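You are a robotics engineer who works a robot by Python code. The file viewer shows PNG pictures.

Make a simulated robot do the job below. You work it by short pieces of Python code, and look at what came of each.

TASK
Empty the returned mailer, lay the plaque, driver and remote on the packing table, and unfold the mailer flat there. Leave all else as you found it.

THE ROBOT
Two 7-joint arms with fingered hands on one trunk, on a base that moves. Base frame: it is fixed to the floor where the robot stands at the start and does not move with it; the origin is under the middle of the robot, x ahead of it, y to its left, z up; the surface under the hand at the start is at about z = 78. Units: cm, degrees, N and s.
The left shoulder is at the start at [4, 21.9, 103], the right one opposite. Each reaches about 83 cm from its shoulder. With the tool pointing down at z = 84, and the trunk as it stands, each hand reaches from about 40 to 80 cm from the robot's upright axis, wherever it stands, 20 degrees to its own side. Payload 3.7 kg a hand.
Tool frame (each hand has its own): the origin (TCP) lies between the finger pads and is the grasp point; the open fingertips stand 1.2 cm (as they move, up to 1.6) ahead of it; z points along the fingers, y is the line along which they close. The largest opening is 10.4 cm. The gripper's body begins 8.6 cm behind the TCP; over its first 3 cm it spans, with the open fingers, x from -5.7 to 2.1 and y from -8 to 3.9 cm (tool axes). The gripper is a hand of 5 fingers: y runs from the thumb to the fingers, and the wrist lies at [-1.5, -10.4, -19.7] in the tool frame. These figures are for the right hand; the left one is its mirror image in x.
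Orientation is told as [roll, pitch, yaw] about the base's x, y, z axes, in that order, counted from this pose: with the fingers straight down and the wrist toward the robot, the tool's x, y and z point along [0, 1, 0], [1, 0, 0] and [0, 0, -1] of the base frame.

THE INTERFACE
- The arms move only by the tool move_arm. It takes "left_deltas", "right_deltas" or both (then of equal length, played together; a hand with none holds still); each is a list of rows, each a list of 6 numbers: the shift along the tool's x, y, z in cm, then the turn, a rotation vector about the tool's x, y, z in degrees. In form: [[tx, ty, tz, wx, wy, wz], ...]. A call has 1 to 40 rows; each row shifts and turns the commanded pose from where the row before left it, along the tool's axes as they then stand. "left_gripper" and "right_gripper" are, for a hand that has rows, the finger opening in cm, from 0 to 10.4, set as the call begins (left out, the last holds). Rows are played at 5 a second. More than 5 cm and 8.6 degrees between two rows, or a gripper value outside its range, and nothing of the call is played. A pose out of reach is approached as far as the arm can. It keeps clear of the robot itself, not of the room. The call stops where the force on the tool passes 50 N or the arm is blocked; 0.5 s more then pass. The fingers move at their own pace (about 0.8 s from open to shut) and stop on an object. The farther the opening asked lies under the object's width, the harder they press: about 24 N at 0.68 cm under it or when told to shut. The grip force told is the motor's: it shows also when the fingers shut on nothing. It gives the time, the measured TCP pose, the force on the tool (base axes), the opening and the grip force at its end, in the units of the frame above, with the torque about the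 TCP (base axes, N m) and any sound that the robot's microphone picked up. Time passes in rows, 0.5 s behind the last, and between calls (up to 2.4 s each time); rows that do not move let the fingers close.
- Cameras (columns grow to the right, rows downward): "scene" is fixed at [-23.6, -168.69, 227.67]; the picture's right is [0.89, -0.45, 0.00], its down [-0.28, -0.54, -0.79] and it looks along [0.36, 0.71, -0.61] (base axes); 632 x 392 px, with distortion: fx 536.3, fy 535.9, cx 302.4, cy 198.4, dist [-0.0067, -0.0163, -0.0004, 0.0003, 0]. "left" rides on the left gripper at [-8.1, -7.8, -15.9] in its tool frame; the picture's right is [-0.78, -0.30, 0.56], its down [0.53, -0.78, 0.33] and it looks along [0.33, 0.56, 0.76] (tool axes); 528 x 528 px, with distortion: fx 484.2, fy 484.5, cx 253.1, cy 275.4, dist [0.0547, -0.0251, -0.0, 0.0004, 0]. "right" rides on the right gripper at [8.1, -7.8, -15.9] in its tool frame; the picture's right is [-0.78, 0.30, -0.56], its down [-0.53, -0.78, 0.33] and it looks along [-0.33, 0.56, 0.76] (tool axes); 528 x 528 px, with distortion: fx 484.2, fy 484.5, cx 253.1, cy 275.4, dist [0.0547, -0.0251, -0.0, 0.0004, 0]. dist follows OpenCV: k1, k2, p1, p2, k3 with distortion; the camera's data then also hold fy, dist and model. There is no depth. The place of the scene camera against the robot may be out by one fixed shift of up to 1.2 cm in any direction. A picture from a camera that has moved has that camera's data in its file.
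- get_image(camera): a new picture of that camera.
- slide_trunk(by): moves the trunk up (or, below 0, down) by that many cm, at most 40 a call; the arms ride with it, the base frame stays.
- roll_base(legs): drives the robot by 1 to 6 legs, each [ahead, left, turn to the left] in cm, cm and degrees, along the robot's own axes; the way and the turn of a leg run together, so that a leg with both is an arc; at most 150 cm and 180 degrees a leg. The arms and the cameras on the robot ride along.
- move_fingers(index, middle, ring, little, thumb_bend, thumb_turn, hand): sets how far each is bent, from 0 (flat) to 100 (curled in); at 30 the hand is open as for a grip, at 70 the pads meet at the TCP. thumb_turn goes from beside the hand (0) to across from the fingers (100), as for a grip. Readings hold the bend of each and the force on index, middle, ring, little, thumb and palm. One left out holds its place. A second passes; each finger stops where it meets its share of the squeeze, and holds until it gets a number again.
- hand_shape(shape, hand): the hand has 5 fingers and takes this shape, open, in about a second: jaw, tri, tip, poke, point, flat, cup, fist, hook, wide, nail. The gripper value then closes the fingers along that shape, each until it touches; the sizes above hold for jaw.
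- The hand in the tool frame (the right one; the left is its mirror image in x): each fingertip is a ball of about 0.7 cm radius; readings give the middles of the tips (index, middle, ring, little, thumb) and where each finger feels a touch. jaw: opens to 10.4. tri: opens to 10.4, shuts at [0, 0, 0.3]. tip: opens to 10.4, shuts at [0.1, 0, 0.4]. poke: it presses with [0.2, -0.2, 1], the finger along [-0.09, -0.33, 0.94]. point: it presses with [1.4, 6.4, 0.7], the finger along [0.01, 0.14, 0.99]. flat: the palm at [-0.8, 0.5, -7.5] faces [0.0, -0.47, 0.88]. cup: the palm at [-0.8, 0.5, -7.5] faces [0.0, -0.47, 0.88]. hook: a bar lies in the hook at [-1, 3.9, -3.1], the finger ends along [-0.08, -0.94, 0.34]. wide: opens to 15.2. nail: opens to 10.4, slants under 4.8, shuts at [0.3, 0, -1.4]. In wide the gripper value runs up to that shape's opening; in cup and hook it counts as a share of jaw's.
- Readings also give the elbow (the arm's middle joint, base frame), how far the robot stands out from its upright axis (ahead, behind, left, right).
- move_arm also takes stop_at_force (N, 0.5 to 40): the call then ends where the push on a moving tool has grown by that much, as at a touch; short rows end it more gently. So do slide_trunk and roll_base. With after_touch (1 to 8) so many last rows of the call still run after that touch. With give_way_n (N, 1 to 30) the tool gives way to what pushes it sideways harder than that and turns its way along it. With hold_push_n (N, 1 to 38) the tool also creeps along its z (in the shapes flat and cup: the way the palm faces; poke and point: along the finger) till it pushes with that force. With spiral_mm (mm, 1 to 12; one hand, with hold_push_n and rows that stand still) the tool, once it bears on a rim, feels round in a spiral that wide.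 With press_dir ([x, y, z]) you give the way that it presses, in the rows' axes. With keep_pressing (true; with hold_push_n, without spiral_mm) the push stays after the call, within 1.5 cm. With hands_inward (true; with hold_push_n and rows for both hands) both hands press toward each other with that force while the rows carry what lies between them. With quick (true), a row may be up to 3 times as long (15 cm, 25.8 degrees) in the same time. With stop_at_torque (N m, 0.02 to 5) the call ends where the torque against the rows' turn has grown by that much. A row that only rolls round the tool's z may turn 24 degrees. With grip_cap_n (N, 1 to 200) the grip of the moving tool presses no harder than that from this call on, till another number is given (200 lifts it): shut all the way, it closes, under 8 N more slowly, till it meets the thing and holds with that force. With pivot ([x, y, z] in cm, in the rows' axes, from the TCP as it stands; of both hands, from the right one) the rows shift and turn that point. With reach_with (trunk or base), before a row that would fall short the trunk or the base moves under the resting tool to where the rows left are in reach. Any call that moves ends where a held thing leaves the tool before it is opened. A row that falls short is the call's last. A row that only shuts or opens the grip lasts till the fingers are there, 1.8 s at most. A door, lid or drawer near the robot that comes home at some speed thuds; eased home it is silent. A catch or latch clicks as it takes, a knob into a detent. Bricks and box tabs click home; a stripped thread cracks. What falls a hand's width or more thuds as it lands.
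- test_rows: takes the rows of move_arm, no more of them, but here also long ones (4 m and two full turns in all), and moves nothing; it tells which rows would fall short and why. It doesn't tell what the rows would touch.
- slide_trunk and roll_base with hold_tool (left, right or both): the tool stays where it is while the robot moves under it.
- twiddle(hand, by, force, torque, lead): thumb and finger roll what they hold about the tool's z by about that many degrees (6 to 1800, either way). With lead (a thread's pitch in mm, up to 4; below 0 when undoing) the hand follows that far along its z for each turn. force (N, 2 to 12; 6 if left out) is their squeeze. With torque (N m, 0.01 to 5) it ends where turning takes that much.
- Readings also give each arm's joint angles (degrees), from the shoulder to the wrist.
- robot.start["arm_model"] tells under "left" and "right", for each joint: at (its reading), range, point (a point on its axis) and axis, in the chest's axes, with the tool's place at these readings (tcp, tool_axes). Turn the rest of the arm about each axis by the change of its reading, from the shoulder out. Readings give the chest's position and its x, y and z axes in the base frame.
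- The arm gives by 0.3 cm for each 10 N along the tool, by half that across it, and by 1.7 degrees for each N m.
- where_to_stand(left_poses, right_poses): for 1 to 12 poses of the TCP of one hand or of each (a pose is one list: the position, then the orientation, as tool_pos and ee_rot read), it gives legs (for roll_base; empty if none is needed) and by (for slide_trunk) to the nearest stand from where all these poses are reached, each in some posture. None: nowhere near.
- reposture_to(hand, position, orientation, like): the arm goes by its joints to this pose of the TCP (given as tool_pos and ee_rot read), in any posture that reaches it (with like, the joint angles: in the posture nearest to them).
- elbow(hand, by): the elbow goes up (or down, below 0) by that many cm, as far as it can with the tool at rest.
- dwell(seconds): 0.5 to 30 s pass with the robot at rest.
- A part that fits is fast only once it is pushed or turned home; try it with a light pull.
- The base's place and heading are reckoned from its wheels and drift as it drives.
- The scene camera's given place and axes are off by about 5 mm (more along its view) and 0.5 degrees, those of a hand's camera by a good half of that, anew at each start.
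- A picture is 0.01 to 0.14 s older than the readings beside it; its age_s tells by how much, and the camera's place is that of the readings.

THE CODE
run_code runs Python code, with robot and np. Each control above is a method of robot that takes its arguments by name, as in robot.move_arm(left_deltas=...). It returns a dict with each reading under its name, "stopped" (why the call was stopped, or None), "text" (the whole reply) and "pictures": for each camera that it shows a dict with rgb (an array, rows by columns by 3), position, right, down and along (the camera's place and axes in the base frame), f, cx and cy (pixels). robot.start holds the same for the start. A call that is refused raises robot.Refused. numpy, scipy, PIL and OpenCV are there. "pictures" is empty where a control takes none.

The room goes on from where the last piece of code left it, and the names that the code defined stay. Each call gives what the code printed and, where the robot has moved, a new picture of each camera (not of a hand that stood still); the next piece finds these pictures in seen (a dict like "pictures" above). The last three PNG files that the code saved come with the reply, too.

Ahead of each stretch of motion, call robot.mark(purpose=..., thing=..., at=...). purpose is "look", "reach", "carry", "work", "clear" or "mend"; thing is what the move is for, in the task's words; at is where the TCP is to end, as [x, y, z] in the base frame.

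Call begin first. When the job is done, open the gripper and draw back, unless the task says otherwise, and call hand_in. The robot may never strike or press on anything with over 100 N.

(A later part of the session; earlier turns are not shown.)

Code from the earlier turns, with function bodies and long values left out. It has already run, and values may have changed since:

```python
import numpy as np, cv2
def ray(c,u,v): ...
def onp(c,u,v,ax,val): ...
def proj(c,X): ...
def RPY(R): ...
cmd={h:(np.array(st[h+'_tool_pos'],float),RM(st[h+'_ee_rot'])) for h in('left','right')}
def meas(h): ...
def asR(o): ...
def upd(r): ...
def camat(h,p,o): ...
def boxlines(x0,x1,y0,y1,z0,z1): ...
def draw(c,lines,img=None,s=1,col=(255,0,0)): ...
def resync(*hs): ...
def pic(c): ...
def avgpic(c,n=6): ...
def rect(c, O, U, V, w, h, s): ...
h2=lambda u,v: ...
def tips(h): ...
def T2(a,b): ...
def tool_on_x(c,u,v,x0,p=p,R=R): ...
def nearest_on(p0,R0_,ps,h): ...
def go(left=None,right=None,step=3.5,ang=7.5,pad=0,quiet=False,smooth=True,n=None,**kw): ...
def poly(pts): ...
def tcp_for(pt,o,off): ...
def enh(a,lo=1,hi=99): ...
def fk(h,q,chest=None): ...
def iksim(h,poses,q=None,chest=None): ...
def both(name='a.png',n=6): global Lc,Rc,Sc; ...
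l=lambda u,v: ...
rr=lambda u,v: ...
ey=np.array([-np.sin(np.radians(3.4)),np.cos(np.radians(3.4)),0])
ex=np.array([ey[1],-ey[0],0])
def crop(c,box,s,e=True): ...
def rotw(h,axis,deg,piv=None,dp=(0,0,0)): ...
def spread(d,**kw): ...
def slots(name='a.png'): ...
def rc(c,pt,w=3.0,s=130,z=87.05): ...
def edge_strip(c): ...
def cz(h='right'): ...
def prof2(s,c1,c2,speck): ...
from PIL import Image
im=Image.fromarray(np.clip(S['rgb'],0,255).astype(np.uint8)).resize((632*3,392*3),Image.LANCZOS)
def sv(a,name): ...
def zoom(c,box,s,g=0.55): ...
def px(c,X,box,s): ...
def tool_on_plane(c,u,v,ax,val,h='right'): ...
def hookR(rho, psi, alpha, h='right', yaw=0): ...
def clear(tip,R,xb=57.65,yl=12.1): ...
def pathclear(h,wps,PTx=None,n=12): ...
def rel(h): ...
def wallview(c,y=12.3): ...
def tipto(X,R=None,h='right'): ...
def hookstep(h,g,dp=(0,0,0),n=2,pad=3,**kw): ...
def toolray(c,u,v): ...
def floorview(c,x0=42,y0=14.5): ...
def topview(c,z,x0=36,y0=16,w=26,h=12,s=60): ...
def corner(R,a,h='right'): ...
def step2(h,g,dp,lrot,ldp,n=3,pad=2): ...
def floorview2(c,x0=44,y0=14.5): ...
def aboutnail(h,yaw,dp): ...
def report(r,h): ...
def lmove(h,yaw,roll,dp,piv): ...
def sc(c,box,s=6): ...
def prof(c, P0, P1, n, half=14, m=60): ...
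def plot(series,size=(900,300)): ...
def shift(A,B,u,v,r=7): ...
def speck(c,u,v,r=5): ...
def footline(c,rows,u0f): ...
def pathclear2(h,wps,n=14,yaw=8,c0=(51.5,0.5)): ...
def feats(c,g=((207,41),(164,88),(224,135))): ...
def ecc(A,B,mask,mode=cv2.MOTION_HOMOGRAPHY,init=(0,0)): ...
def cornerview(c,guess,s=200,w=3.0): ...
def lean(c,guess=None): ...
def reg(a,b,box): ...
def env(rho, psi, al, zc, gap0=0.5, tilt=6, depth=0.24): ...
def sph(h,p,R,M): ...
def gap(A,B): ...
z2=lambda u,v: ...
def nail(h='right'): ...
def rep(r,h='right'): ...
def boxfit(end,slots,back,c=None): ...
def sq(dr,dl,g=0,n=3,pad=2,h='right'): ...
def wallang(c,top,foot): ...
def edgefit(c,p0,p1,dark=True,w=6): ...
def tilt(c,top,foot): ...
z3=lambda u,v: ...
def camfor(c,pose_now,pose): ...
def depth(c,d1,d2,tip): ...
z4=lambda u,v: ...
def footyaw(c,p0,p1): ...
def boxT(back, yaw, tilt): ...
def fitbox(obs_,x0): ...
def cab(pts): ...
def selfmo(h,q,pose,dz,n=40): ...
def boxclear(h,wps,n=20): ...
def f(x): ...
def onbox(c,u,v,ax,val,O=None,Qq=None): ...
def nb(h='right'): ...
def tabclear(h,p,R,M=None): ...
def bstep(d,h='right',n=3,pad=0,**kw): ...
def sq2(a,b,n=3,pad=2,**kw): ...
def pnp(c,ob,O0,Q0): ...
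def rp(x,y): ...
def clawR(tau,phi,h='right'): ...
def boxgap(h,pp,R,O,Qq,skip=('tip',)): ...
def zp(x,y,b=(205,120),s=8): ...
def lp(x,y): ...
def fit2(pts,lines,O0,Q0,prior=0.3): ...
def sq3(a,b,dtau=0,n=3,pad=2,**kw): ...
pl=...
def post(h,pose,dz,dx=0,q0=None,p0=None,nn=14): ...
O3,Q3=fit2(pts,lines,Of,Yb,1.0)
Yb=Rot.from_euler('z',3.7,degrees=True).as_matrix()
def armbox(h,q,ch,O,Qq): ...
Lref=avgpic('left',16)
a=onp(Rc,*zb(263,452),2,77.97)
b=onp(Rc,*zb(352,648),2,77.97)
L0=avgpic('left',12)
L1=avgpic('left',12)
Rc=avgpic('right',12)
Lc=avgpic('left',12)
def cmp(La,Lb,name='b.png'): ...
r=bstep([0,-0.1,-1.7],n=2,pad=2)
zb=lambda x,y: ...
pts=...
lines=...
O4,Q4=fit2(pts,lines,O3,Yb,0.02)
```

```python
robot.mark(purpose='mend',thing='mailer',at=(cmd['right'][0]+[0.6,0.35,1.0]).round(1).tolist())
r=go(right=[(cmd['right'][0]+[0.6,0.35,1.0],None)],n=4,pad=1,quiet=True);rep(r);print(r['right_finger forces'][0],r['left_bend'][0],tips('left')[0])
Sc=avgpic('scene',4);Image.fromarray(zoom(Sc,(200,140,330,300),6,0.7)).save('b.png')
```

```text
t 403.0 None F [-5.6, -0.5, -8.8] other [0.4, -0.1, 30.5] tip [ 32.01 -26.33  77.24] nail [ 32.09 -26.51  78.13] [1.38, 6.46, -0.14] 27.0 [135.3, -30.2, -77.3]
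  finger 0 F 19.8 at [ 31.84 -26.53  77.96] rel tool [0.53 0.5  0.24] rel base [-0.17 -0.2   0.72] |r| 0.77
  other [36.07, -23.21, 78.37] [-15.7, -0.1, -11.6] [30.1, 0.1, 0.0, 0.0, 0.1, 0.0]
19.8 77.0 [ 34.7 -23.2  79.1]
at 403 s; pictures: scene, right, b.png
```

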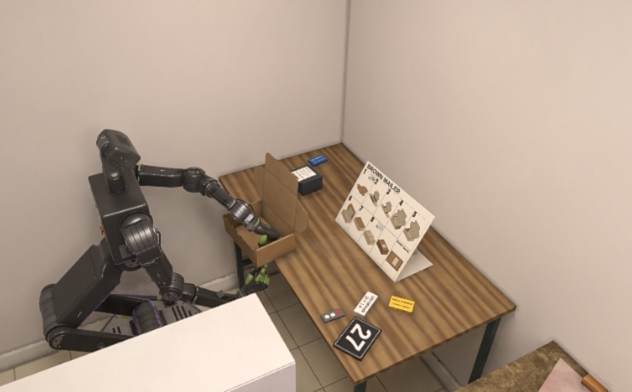

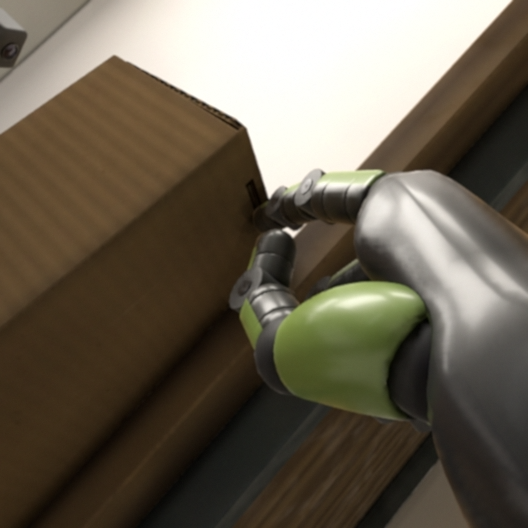

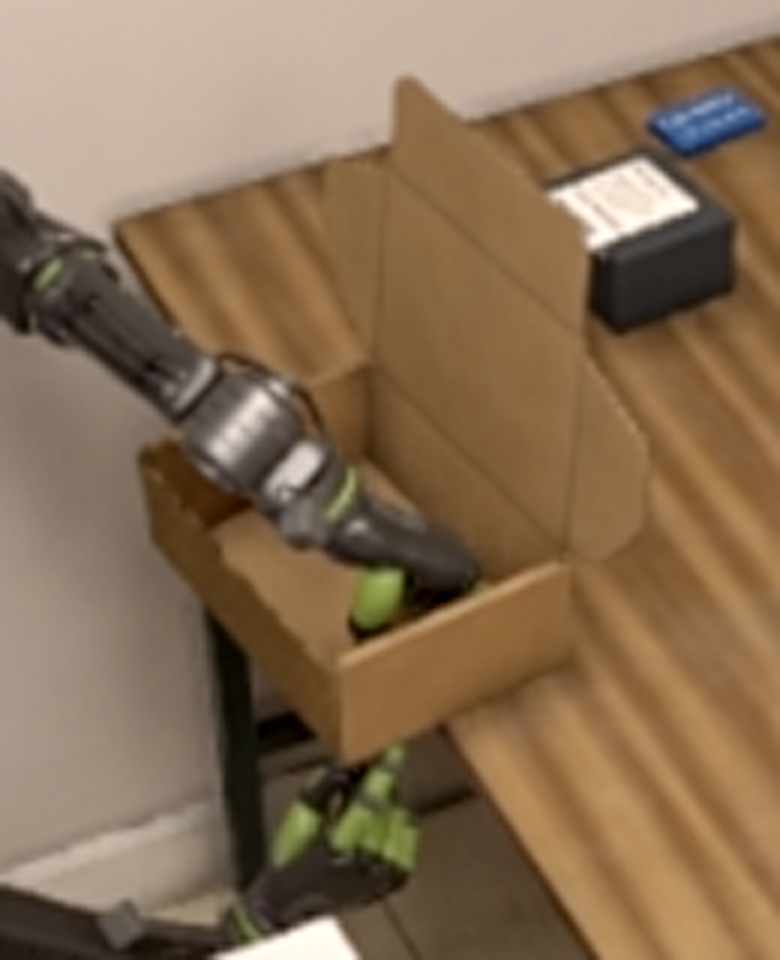

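```python
Rl=meas('left')[1];pd=(Rl.T@[0,0,-1.]).tolist();dx=(Rl.T@[0.2,0,0]).tolist()
r=robot.move_arm(left_deltas=[dx+[0,0,0]]*3+[[0.]*6]*3,hold_push_n=9,press_dir=pd,keep_pressing=True);upd(r);rep(r,'left');print(r['right_finger forces'][0],nail('right'))
both('a.png',6)
```

```text
t 404.7 None F [-4.94, 1.96, 13.05] other [2.5, -2.38, -2.41] tip [ 36.28 -23.39  79.23] nail [ 36.77 -24.06  78.86] [-0.34, -0.46, -0.11] 74.0 [-15.3, -0.1, -11.8]
  finger 0 F 11.9 at [ 36.24 -23.03  78.23] rel tool [ 0.59 -0.11  0.87] rel base [-0.04  0.35 -1.  ] |r| 1.06
  other [32.4, -21.08, 73.41] [134.3, -30.3, -76.0] [17.0, 0.0, 0.1, 0.1, 0.1, 0.0]
17.0 [ 32.87 -26.38  78.24]
at 405 s; pictures: scene, right, left, a.png
```

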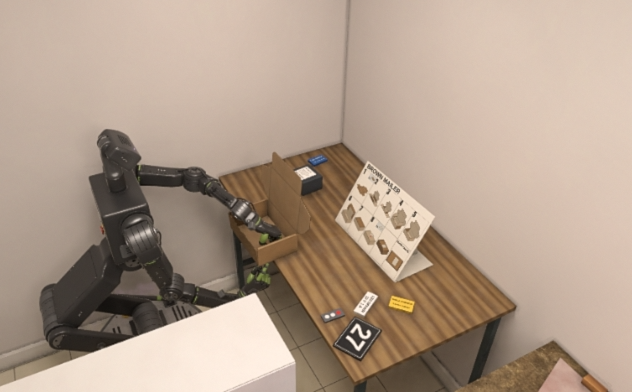

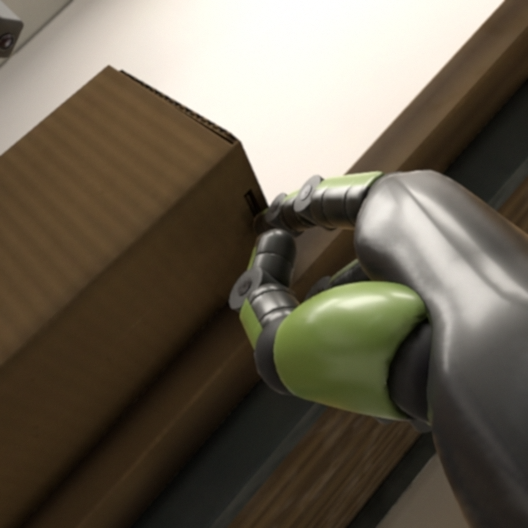

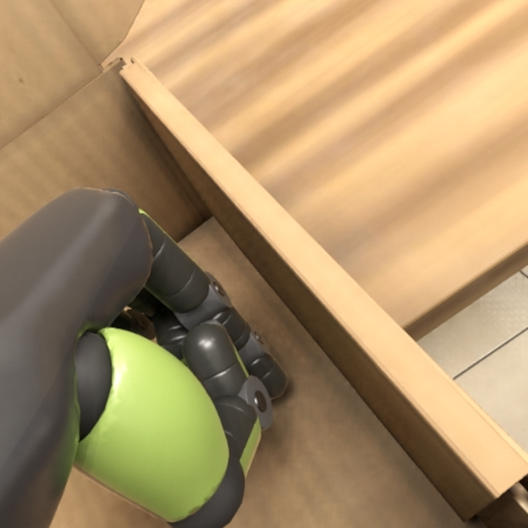

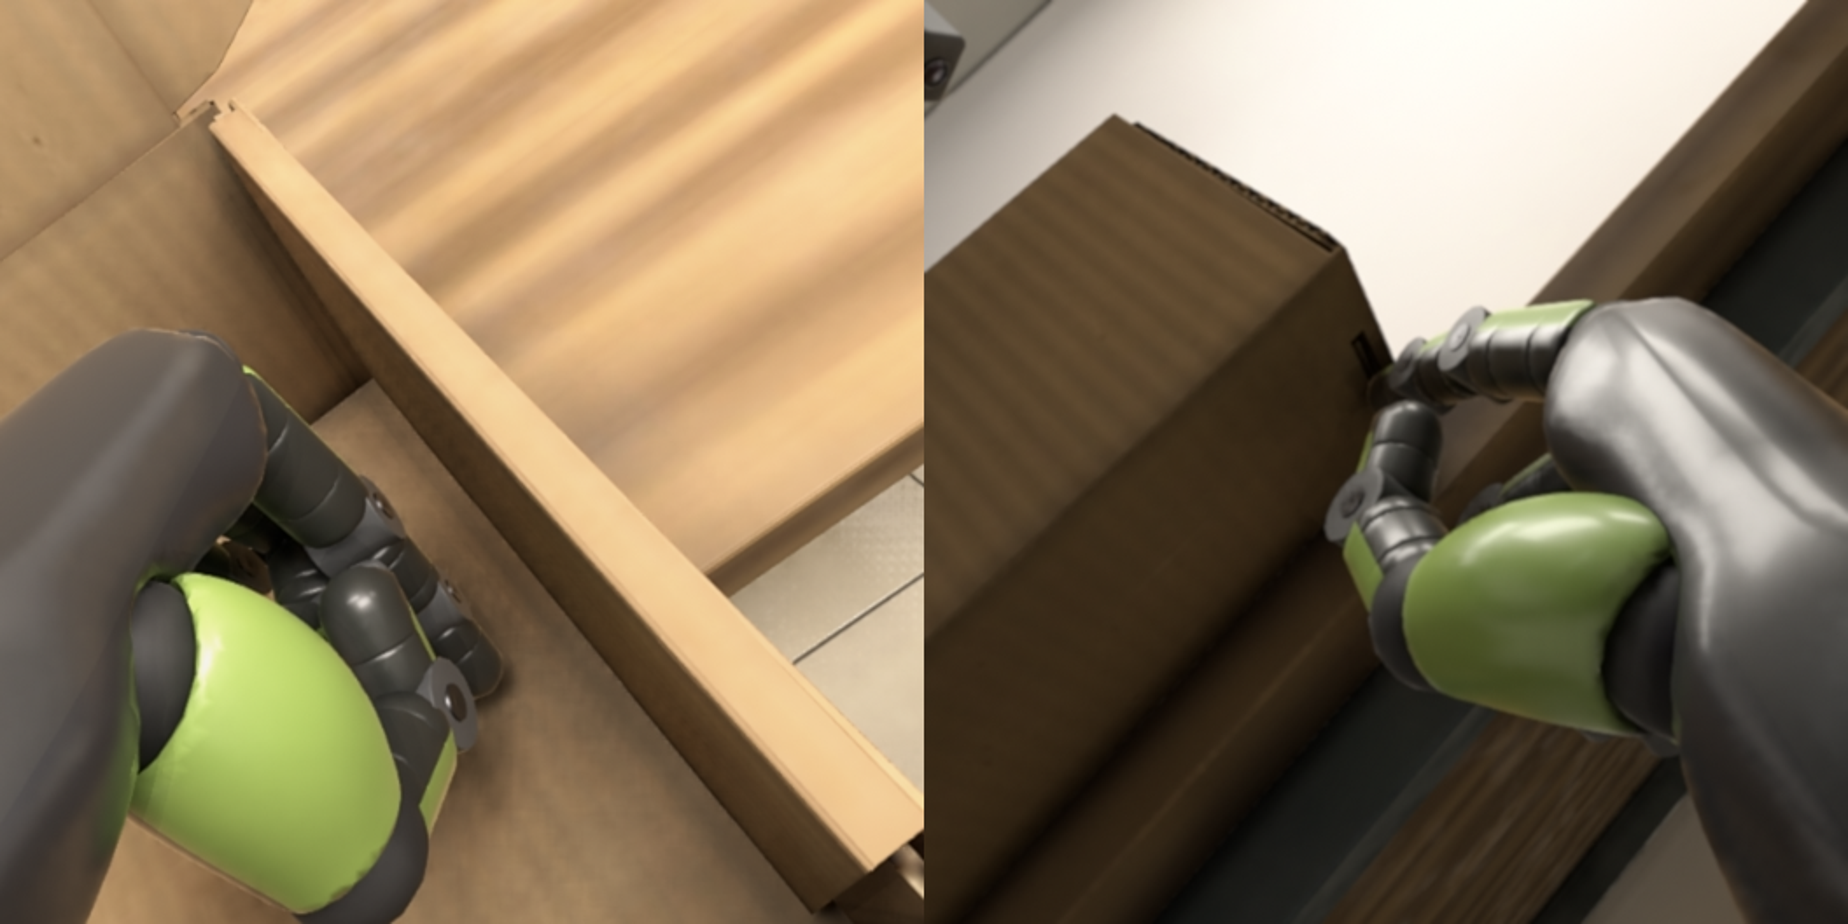

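```python
r=go(right=[(cmd['right'][0]+[0,-0.4,-1.5],None)],n=2,pad=2,quiet=True);rep(r);print(r['right_finger forces'][0],r['left_bend'][0],tips('left')[0])
both('a.png',14);Image.fromarray(zoom(Rc,(195,110,295,250),8,0.42)).save('b.png')
```

```text
t 406.7 None F [-0.15, 0.18, 0.1] other [-0.35, -1.7, 8.57] tip [ 32.53 -26.36  76.29] nail [ 32.63 -26.54  77.18] [1.47, 6.38, 0.03] 29.0 [134.4, -31.0, -76.1]
  other [36.91, -23.13, 79.03] [-15.2, -0.3, -11.6] [8.8, 0.0, 0.0, 0.1, 0.0, 0.0]
0.0 74.0 [ 36.19 -23.3   79.21]
at 407 s; pictures: scene, right, a.png, b.png
```

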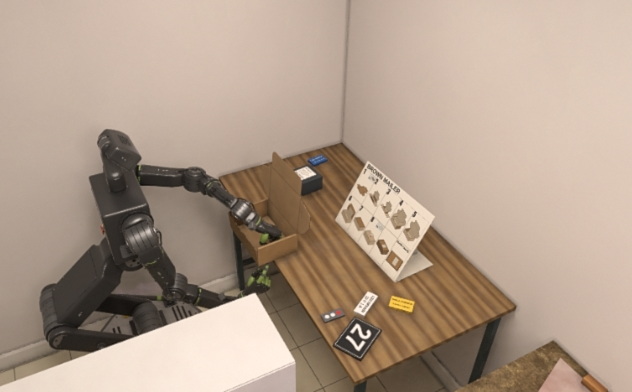

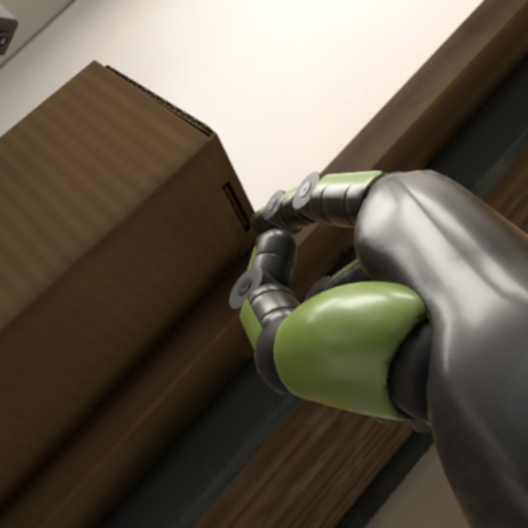

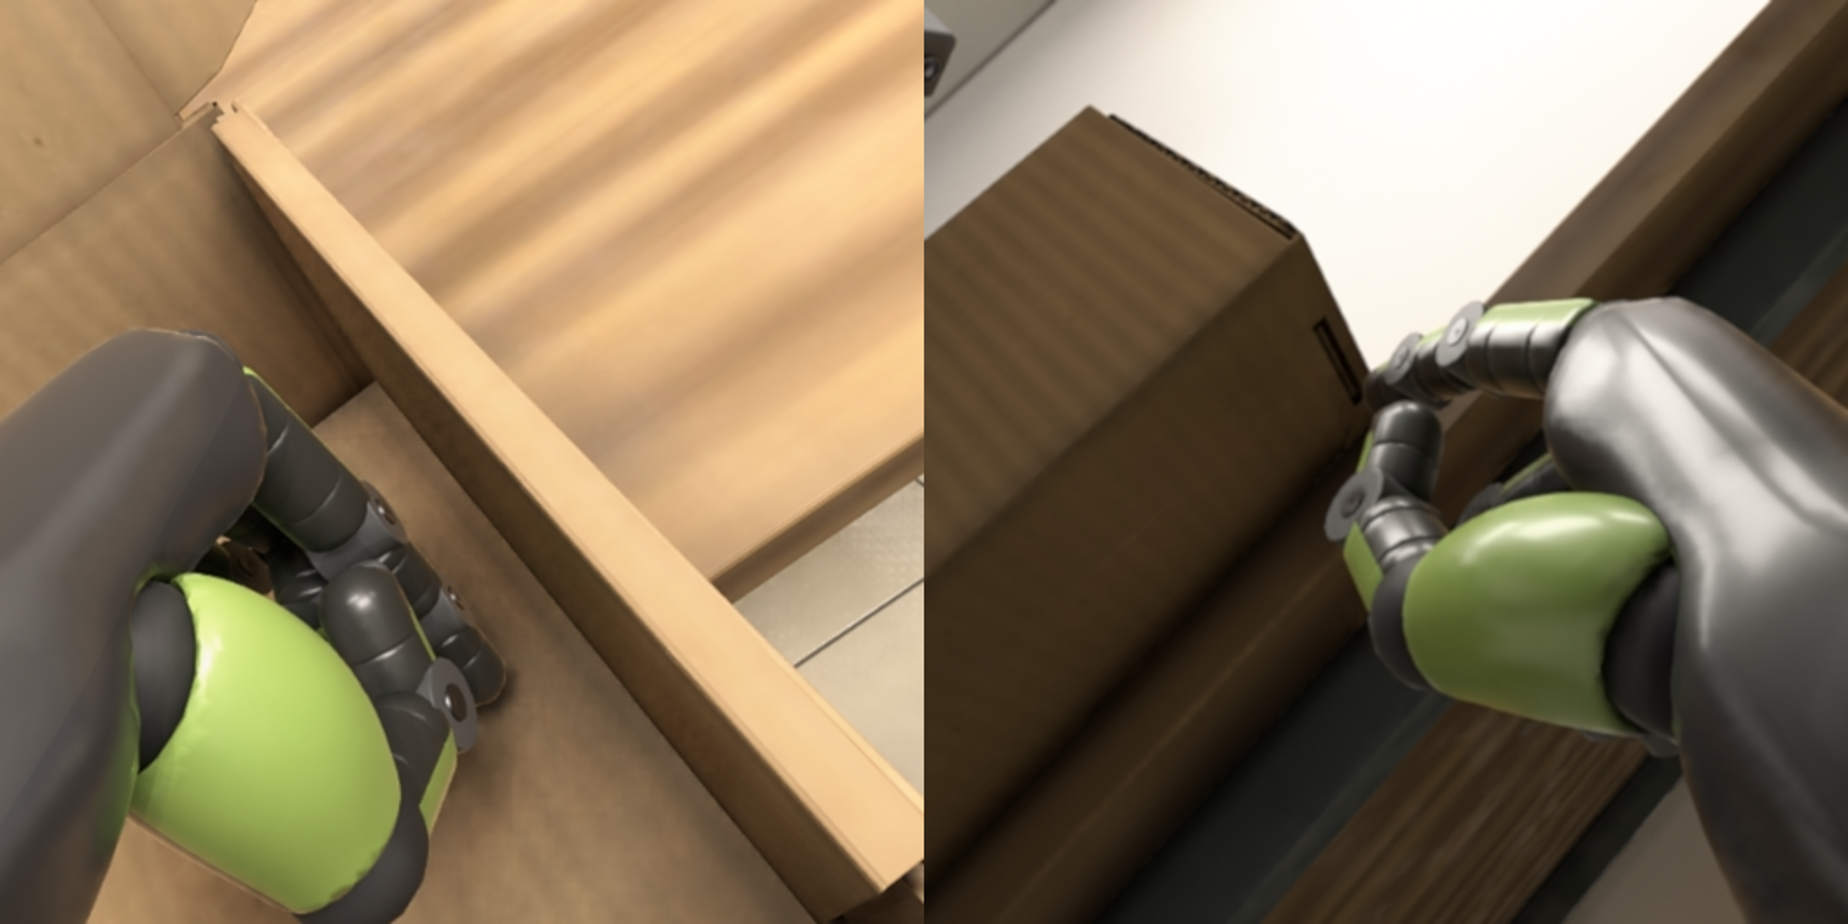

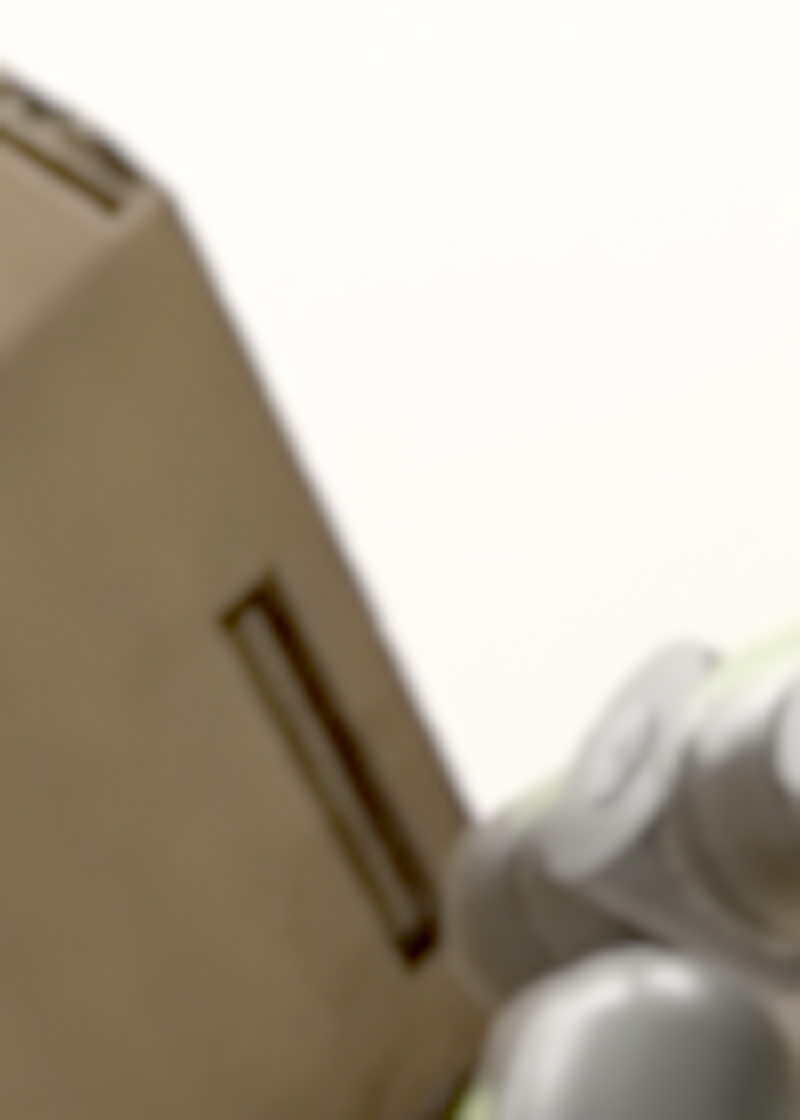

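```python
from scipy.ndimage import map_coordinates
import matplotlib
def rectify(c,O,ex,ey,xr,yr,res=0.01):
    xs=np.arange(*xr,res);ys=np.arange(*yr,res);G=O+xs[None,:,None]*ex+ys[:,None,None]*ey
    uv=proj(c,G.reshape(-1,3)).reshape(len(ys),len(xs),2)
    g=np.asarray(c['rgb'],float).mean(2)
    return map_coordinates(g,[uv[...,1],uv[...,0]],order=3),xs,ys
zb=lambda x,y:(195+x/8-0.5,110+y/8-0.5)
a=onp(Rc,*zb(245,596),2,77.97);b=onp(Rc,*zb(428,952),2,77.97);ex=(b-a)/np.linalg.norm(b-a);ey=np.cross([0,0,1],ex);print(a,b,np.linalg.norm(b-a),Rc['position'])
I,xs,ys=rectify(Rc,a,ex,ey,(-0.6,4.3),(-0.5,0.5))
im=np.clip((I-I.min())/(np.percentile(I,90)-I.min()),0,1)*255
Image.fromarray(im.astype(np.uint8)).resize((1470,300),Image.BICUBIC).save('b.png')
pl=I[(ys>-0.04)&(ys<0.1)].mean(0);print(np.c_[xs,pl][30:110:4].round(1).tolist());print(np.c_[xs,pl][370:450:4].round(1).tolist())
pc=I[:,(xs>0.6)&(xs<2.6)].mean(1);print(np.c_[ys,pc][20:85:3].round(2).tolist())
```

```text
Traceback (most recent call last):
  File "code256", line 2, in <module>
    import matplotlib
ModuleNotFoundError: No module named 'matplotlib'
at 407 s; pictures: none, as the robot has not moved
```

```python
from scipy.ndimage import map_coordinates
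def rectify(c,O,ex,ey,xr,yr,res=0.01):
    xs=np.arange(*xr,res);ys=np.arange(*yr,res);G=O+xs[None,:,None]*ex+ys[:,None,None]*ey
    uv=proj(c,G.reshape(-1,3)).reshape(len(ys),len(xs),2)
    g=np.asarray(c['rgb'],float).mean(2)
    return map_coordinates(g,[uv[...,1],uv[...,0]],order=3),xs,ys
zb=lambda x,y:(195+x/8-0.5,110+y/8-0.5)
a=onp(Rc,*zb(245,596),2,77.97);b=onp(Rc,*zb(428,952),2,77.97);ex=(b-a)/np.linalg.norm(b-a);ey=np.cross([0,0,1],ex);print(a,b,np.linalg.norm(b-a),Rc['position'])
I,xs,ys=rectify(Rc,a,ex,ey,(-0.6,4.3),(-0.5,0.5))
im=np.clip((I-I.min())/(np.percentile(I,90)-I.min()),0,1)*255
Image.fromarray(im.astype(np.uint8)).resize((1470,300),Image.BICUBIC).save('b.png')
pl=I[(ys>-0.0)&(ys<0.12)].mean(0);print(np.c_[xs,pl][30:110:4].round(2).tolist());print(np.c_[xs,pl][370:450:4].round(2).tolist())
pc=I[:,(xs>0.6)&(xs<2.6)].mean(1);print(np.c_[ys,pc][20:85:3].round(2).tolist())
```

```text
[ 30.38 -26.16  77.97] [ 33.81 -25.99  77.97] 3.43239483385356 [ 14.85 -21.38  63.59]
[[-0.3, 42.02], [-0.26, 41.82], [-0.22, 41.56], [-0.18, 41.45], [-0.14, 40.6], [-0.1, 37.54], [-0.06, 30.85], [-0.02, 21.22], [0.02, 11.95], [0.06, 8.37], [0.1, 12.04], [0.14, 18.54], [0.18, 23.38], [0.22, 25.4], [0.26, 25.93], [0.3, 26.44], [0.34, 26.83], [0.38, 26.73], [0.42, 26.72], [0.46, 26.77]]
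[[3.1, 13.15], [3.14, 9.2], [3.18, 5.75], [3.22, 3.7], [3.26, 2.56], [3.3, 1.73], [3.34, 1.51], [3.38, 2.58], [3.42, 5.36], [3.46, 10.05], [3.5, 16.25], [3.54, 22.17], [3.58, 26.29], [3.62, 28.56], [3.66, 29.44], [3.7, 29.46], [3.74, 29.22], [3.78, 28.93], [3.82, 28.52], [3.86, 28.17]]
[[-0.3, 32.36], [-0.27, 28.54], [-0.24, 22.4], [-0.21, 15.43], [-0.18, 9.63], [-0.15, 6.18], [-0.12, 4.62], [-0.09, 5.22], [-0.06, 9.45], [-0.03, 16.2], [0.0, 21.88], [0.03, 24.16], [0.06, 22.87], [0.09, 19.52], [0.12, 16.58], [0.15, 16.55], [0.18, 20.56], [0.21, 27.24], [0.24, 33.84], [0.27, 38.33], [0.3, 40.37], [0.33, 40.82]]
at 407 s; pictures: b.png
```

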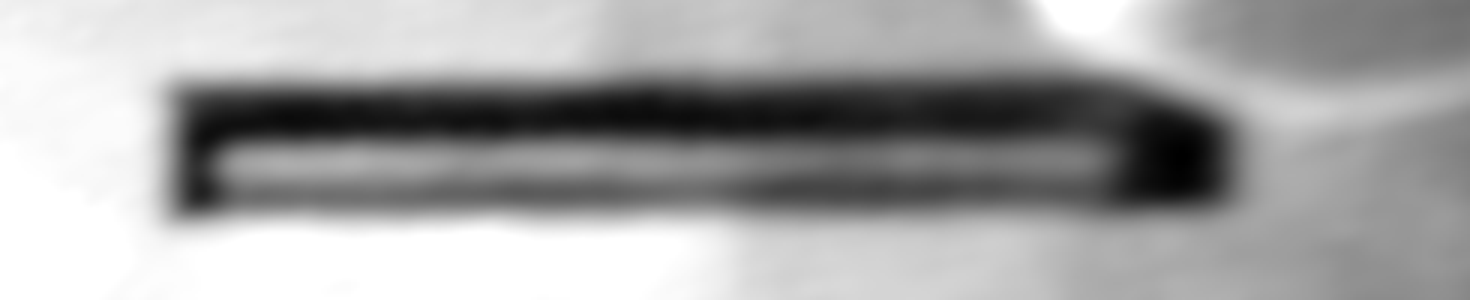

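```python
ims=[]
for c,(u0,v0) in ((Lref,(127,74)),(L0,(127,74)),(L1,(125,72)),(Lc,(129,68))):
    ims.append(zoom(c,(u0-20,v0-20,u0+22,v0+30),11,1.6))
ims2=[]
for c in (Lref,L0,L1,Lc): ims2.append(zoom(c,(330,290,407,380),6,0.7)[:,:462])
Image.fromarray(np.vstack([np.hstack(ims),np.hstack(ims2)])).save('b.png')
```

```text
at 407 s; pictures: b.png
```

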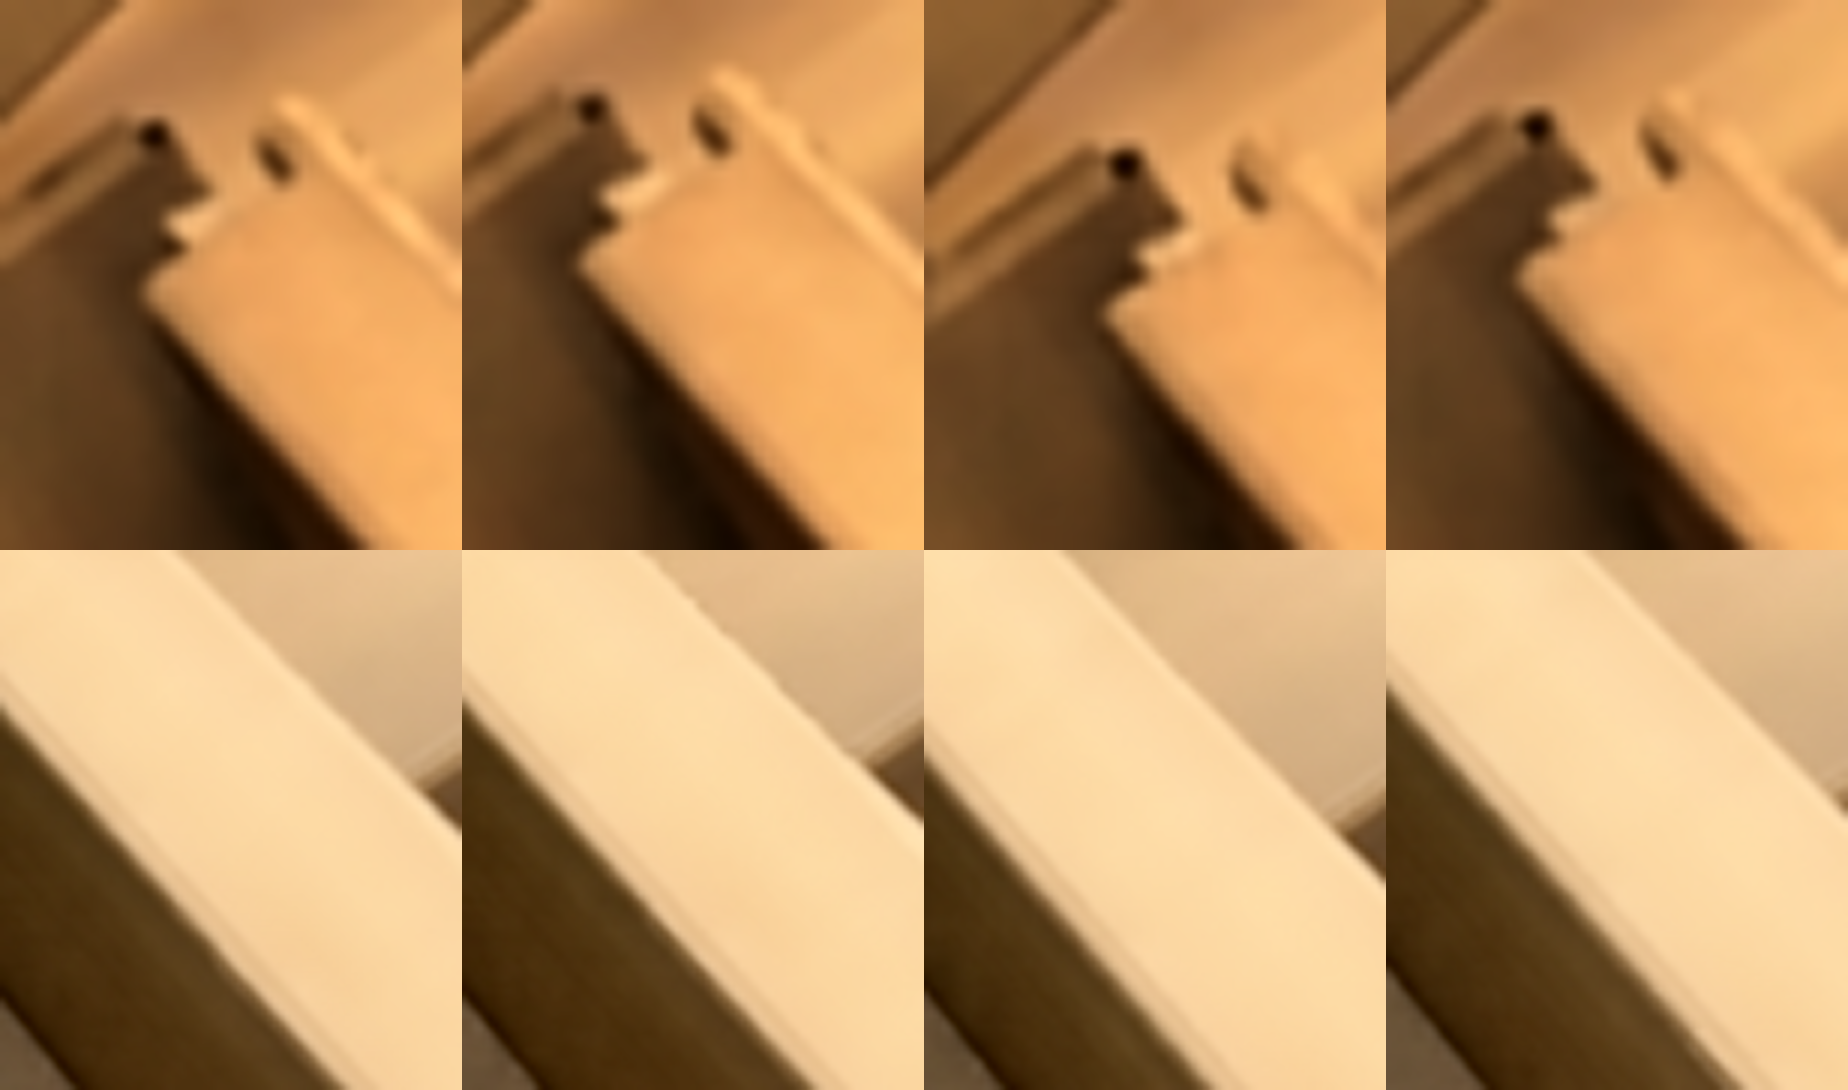

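```python
Rl=meas('left')[1];pd=(Rl.T@[0,0,-1.]).tolist();dx=(Rl.T@[0.3,0,0]).tolist()
robot.mark(purpose='work',thing='floor of the mailer',at=(meas('left')[0]+[1.2,0,-0.6]).round(1).tolist())
r=robot.move_arm(left_deltas=[dx+[0,0,0]]*4+[[0.]*6]*3,hold_push_n=29,press_dir=pd,keep_pressing=True);upd(r);rep(r,'left');print(r['left_force'])
both('a.png',14);Image.fromarray(zoom(Rc,(195,110,295,250),8,0.42)).save('b.png')
```

```text
t 408.6 None F [3.4, -4.82, 26.33] other [-0.12, -0.03, 0.15] tip [ 36.34 -23.35  79.15] nail [ 36.84 -24.02  78.79] [-0.69, -1.69, -0.73] 78.0 [-15.7, 0.0, -11.6]
  finger 0 F 29.0 at [ 36.24 -22.86  78.37] rel tool [ 0.65 -0.2   0.63] rel base [-0.1   0.49 -0.78] |r| 0.93
  other [32.28, -21.08, 72.12] [134.5, -31.0, -76.1] [0.0, 0.0, 0.0, 0.0, 0.0, 0.0]
[3.6, -4.3, 28.9]
at 409 s; pictures: scene, left, a.png, b.png
```

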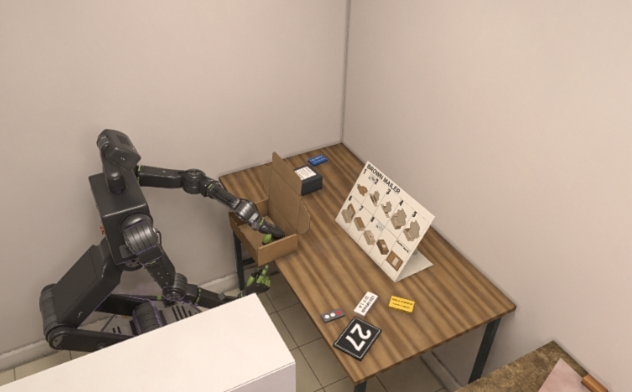

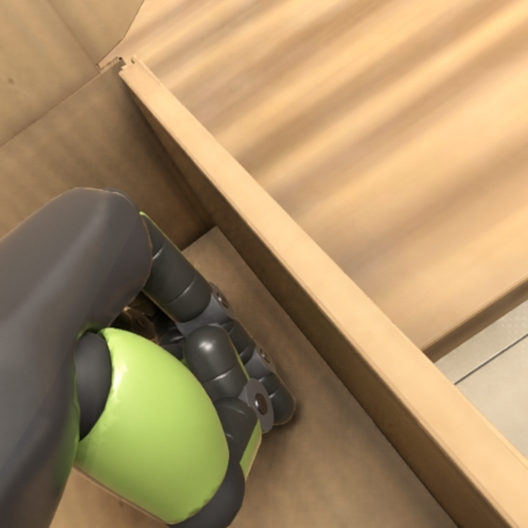

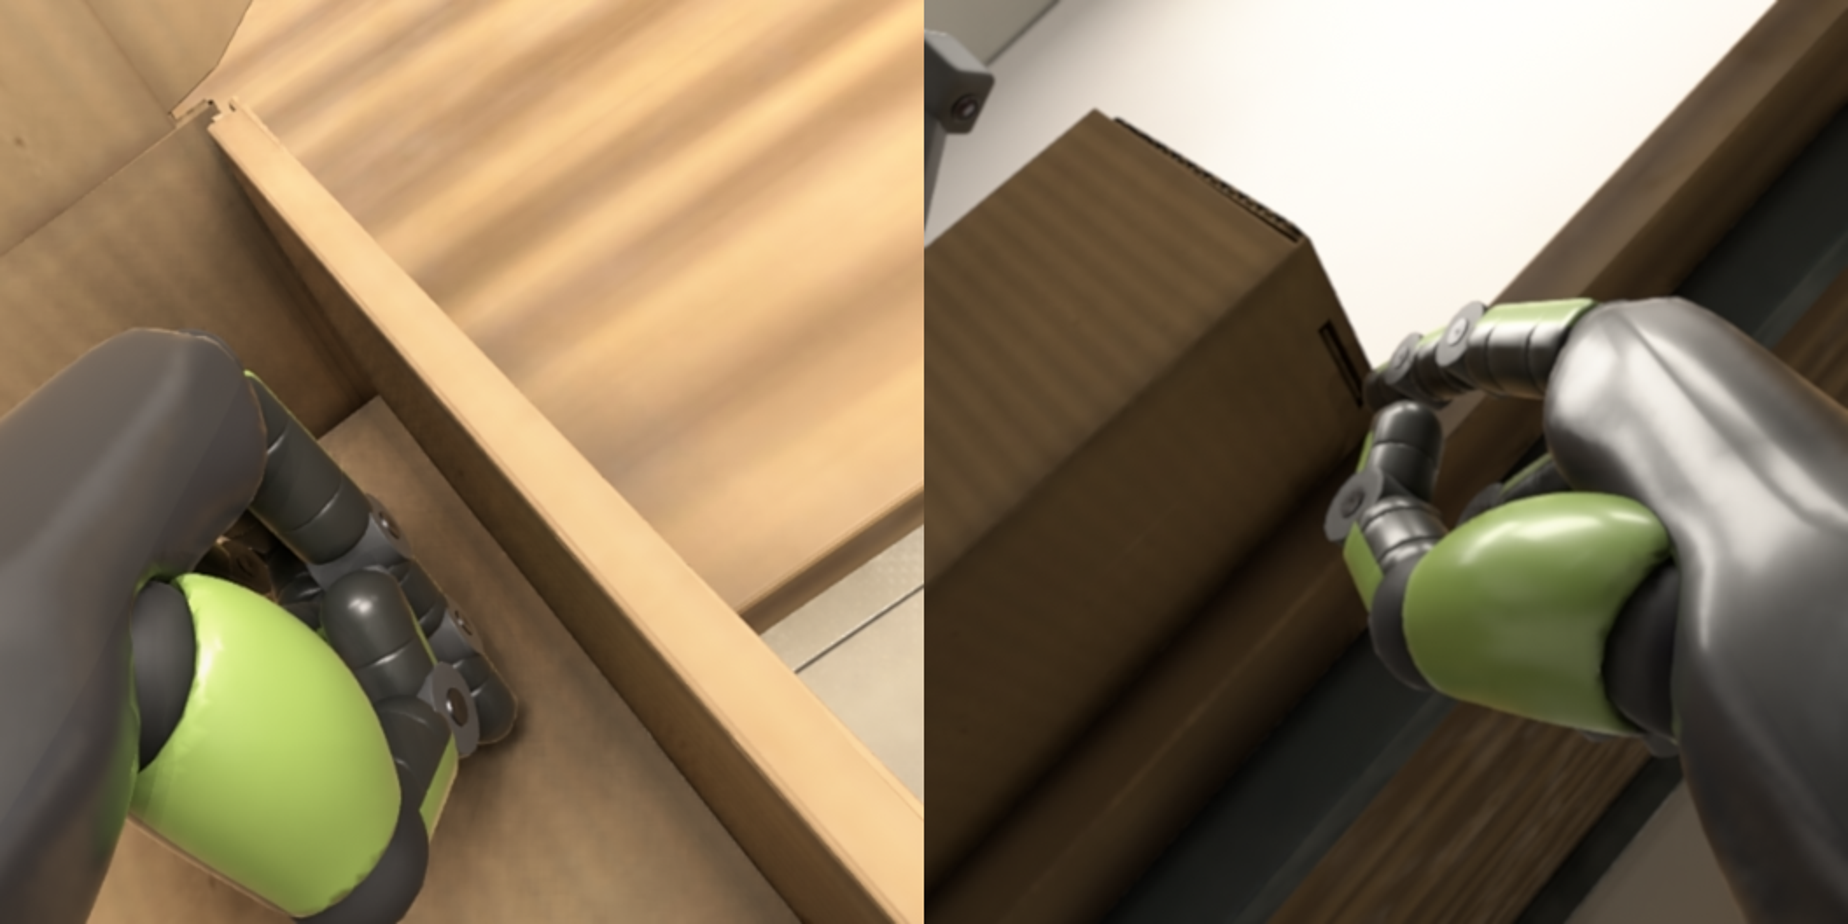

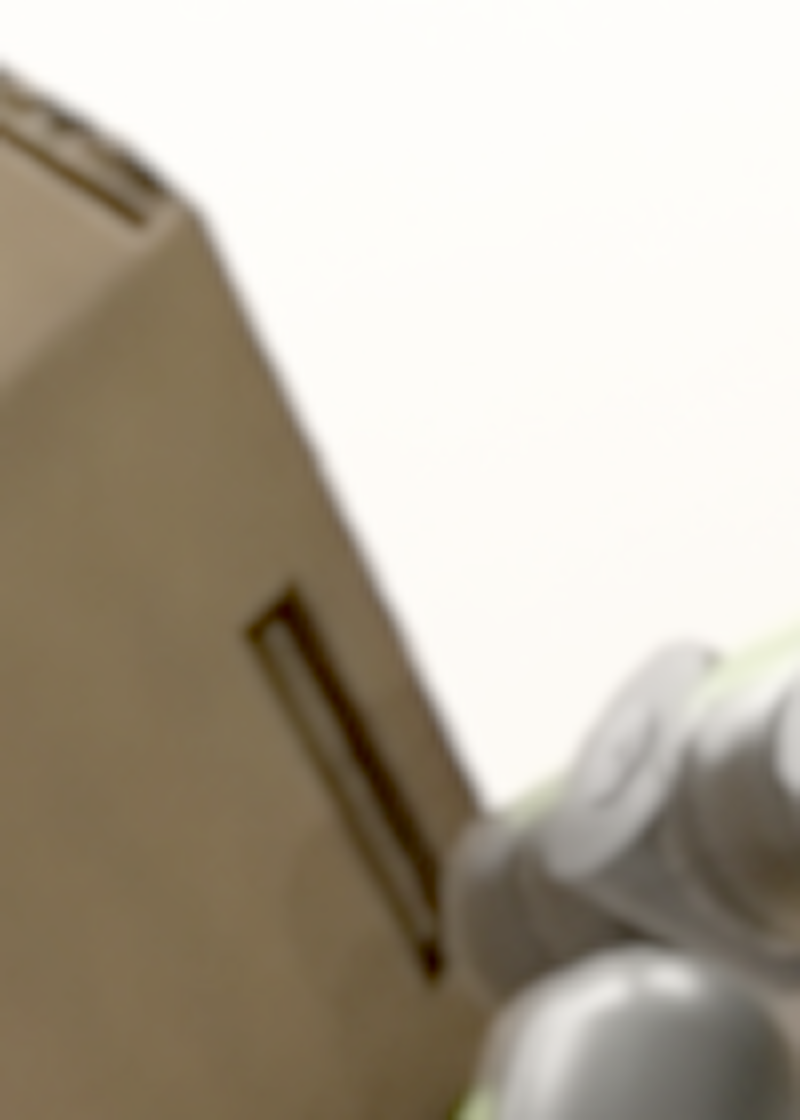

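```python
Rl=meas('left')[1];pd=(Rl.T@[0,0,-1.]).tolist();dx=(Rl.T@[0.15,-0.17,0]).tolist()
r=robot.move_arm(left_deltas=[dx+[0,0,0]]*2+[[0.]*6]*1,hold_push_n=30,press_dir=pd,keep_pressing=True);upd(r);print(r['left_force'],tips('left')[0])
def slot(c,guess,ex):
    # find the slot's rims on the plane z=77.97 near a guessed front end
    ey=np.cross([0,0,1],ex);I,xs,ys=rectify(c,guess,ex,ey,(0.3,1.3),(-0.6,0.6));pc=I.mean(1)
    k=np.argmin(pc);lo=pc[k];j=k
    hi=pc[max(0,k-30)]
    while pc[j]<(hi+lo)/2:j-=1
    return guess+ey*(ys[j]+0.005),ey,np.c_[ys,pc][::4].round(2)
Rc=avgpic('right',12)
g=onp(Rc,*zb(270,608),2,77.97);ro,ey,pr_=slot(Rc,g,ex);print('outer rim',ro,g)
o,d=ray(Rc,256.2,212.0);nk=nail('right');ns=o+d*((nk-o)@d);print('nail seen',ns,'kin',nk)
tg=ro+ex*1.7+ey*0.33;dl=tg-ns;print(dl)
robot.mark(purpose='work',thing='lock tab of the mailer',at=(cmd['right'][0]+dl).round(1).tolist())
resync('right')
r=go(right=[(cmd['right'][0]+dl-[0,0,0.25],None)],n=2,pad=1,quiet=True);rep(r)
Rc=avgpic('right',12);ro,ey,pr_=slot(Rc,g,ex);o,d=ray(Rc,256.2,212.0);nk=nail('right');ns=o+d*((nk-o)@d);print('nail from outer rim',(ns-ro)@ex,(ns-ro)@ey,ns[2]-77.97)
Image.fromarray(zoom(Rc,(215,140,305,260),8,0.42)).save('b.png')
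```

```text
[-1.9, 2.6, 28.8] [ 36.33 -23.4   79.08]
outer rim [ 30.38 -26.56  77.97] [ 30.36 -26.16  77.97]
nail seen [ 32.35 -26.49  77.39] kin [ 32.49 -26.16  77.34]
[-0.29  0.34  0.58]
t 411.6 None F [-0.2, -0.1, 0.1] other [-4.0, 3.6, 29.5] tip [ 32.13 -25.85  76.57] nail [ 32.23 -26.02  77.46] [1.47, 6.38, 0.03] 29.0 [134.5, -31.0, -76.2]
  other [38.06, -23.31, 78.07] [-15.7, 0.1, -11.9] [29.3, 0.0, 0.0, 0.0, 0.0, 0.1]
nail from outer rim 1.843943505934371 0.21479898043268894 -0.5756667421533734
at 412 s; pictures: scene, b.png
```

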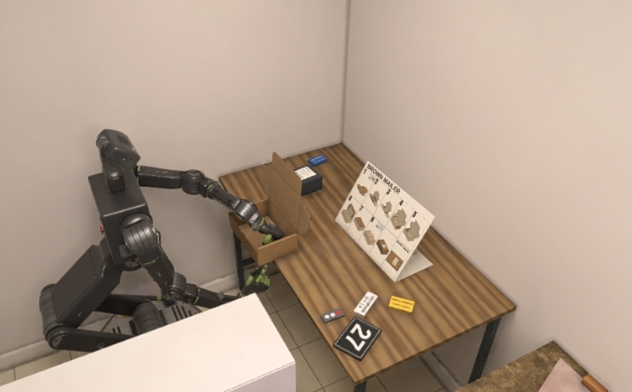

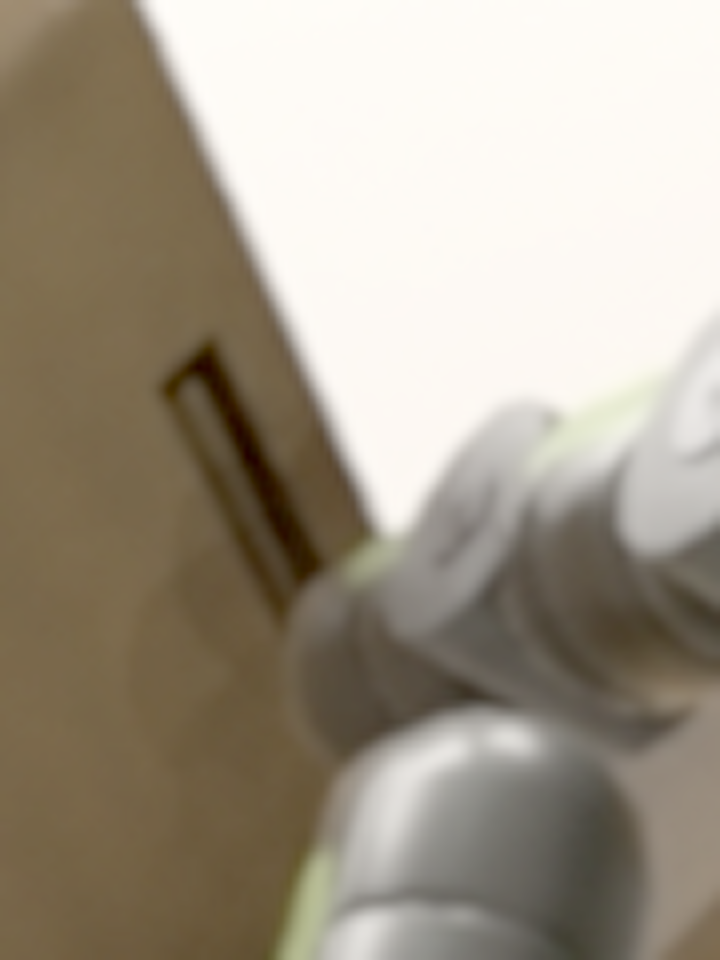

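```python
Q2=np.stack([ex,ey,[0,0,1.]],1);O2=ro-Q2@[2.48,-13.0,0]
r=bstep([0,0.12,0.85],n=3,pad=2)
Rc=avgpic('right',12);L0=avgpic('left',10)
Image.fromarray(zoom(Rc,(215,140,305,260),8,0.42)).save('b.png')
```

```text
t 413.1 None nail box [  4.51 -12.65  -0.01] F box [-0.1 -0.  -1.1] other [-2.6  3.5 30.2] [1.5, 0.1, 0.0, 0.0, 0.0, 0.1] 29.0
  finger 0 F 1.5 at [ 32.25 -26.03  77.94] rel tool [0.55 0.52 0.45] rel base [-0.04 -0.1   0.87] |r| 0.88
at 413 s; pictures: scene, right, b.png
```

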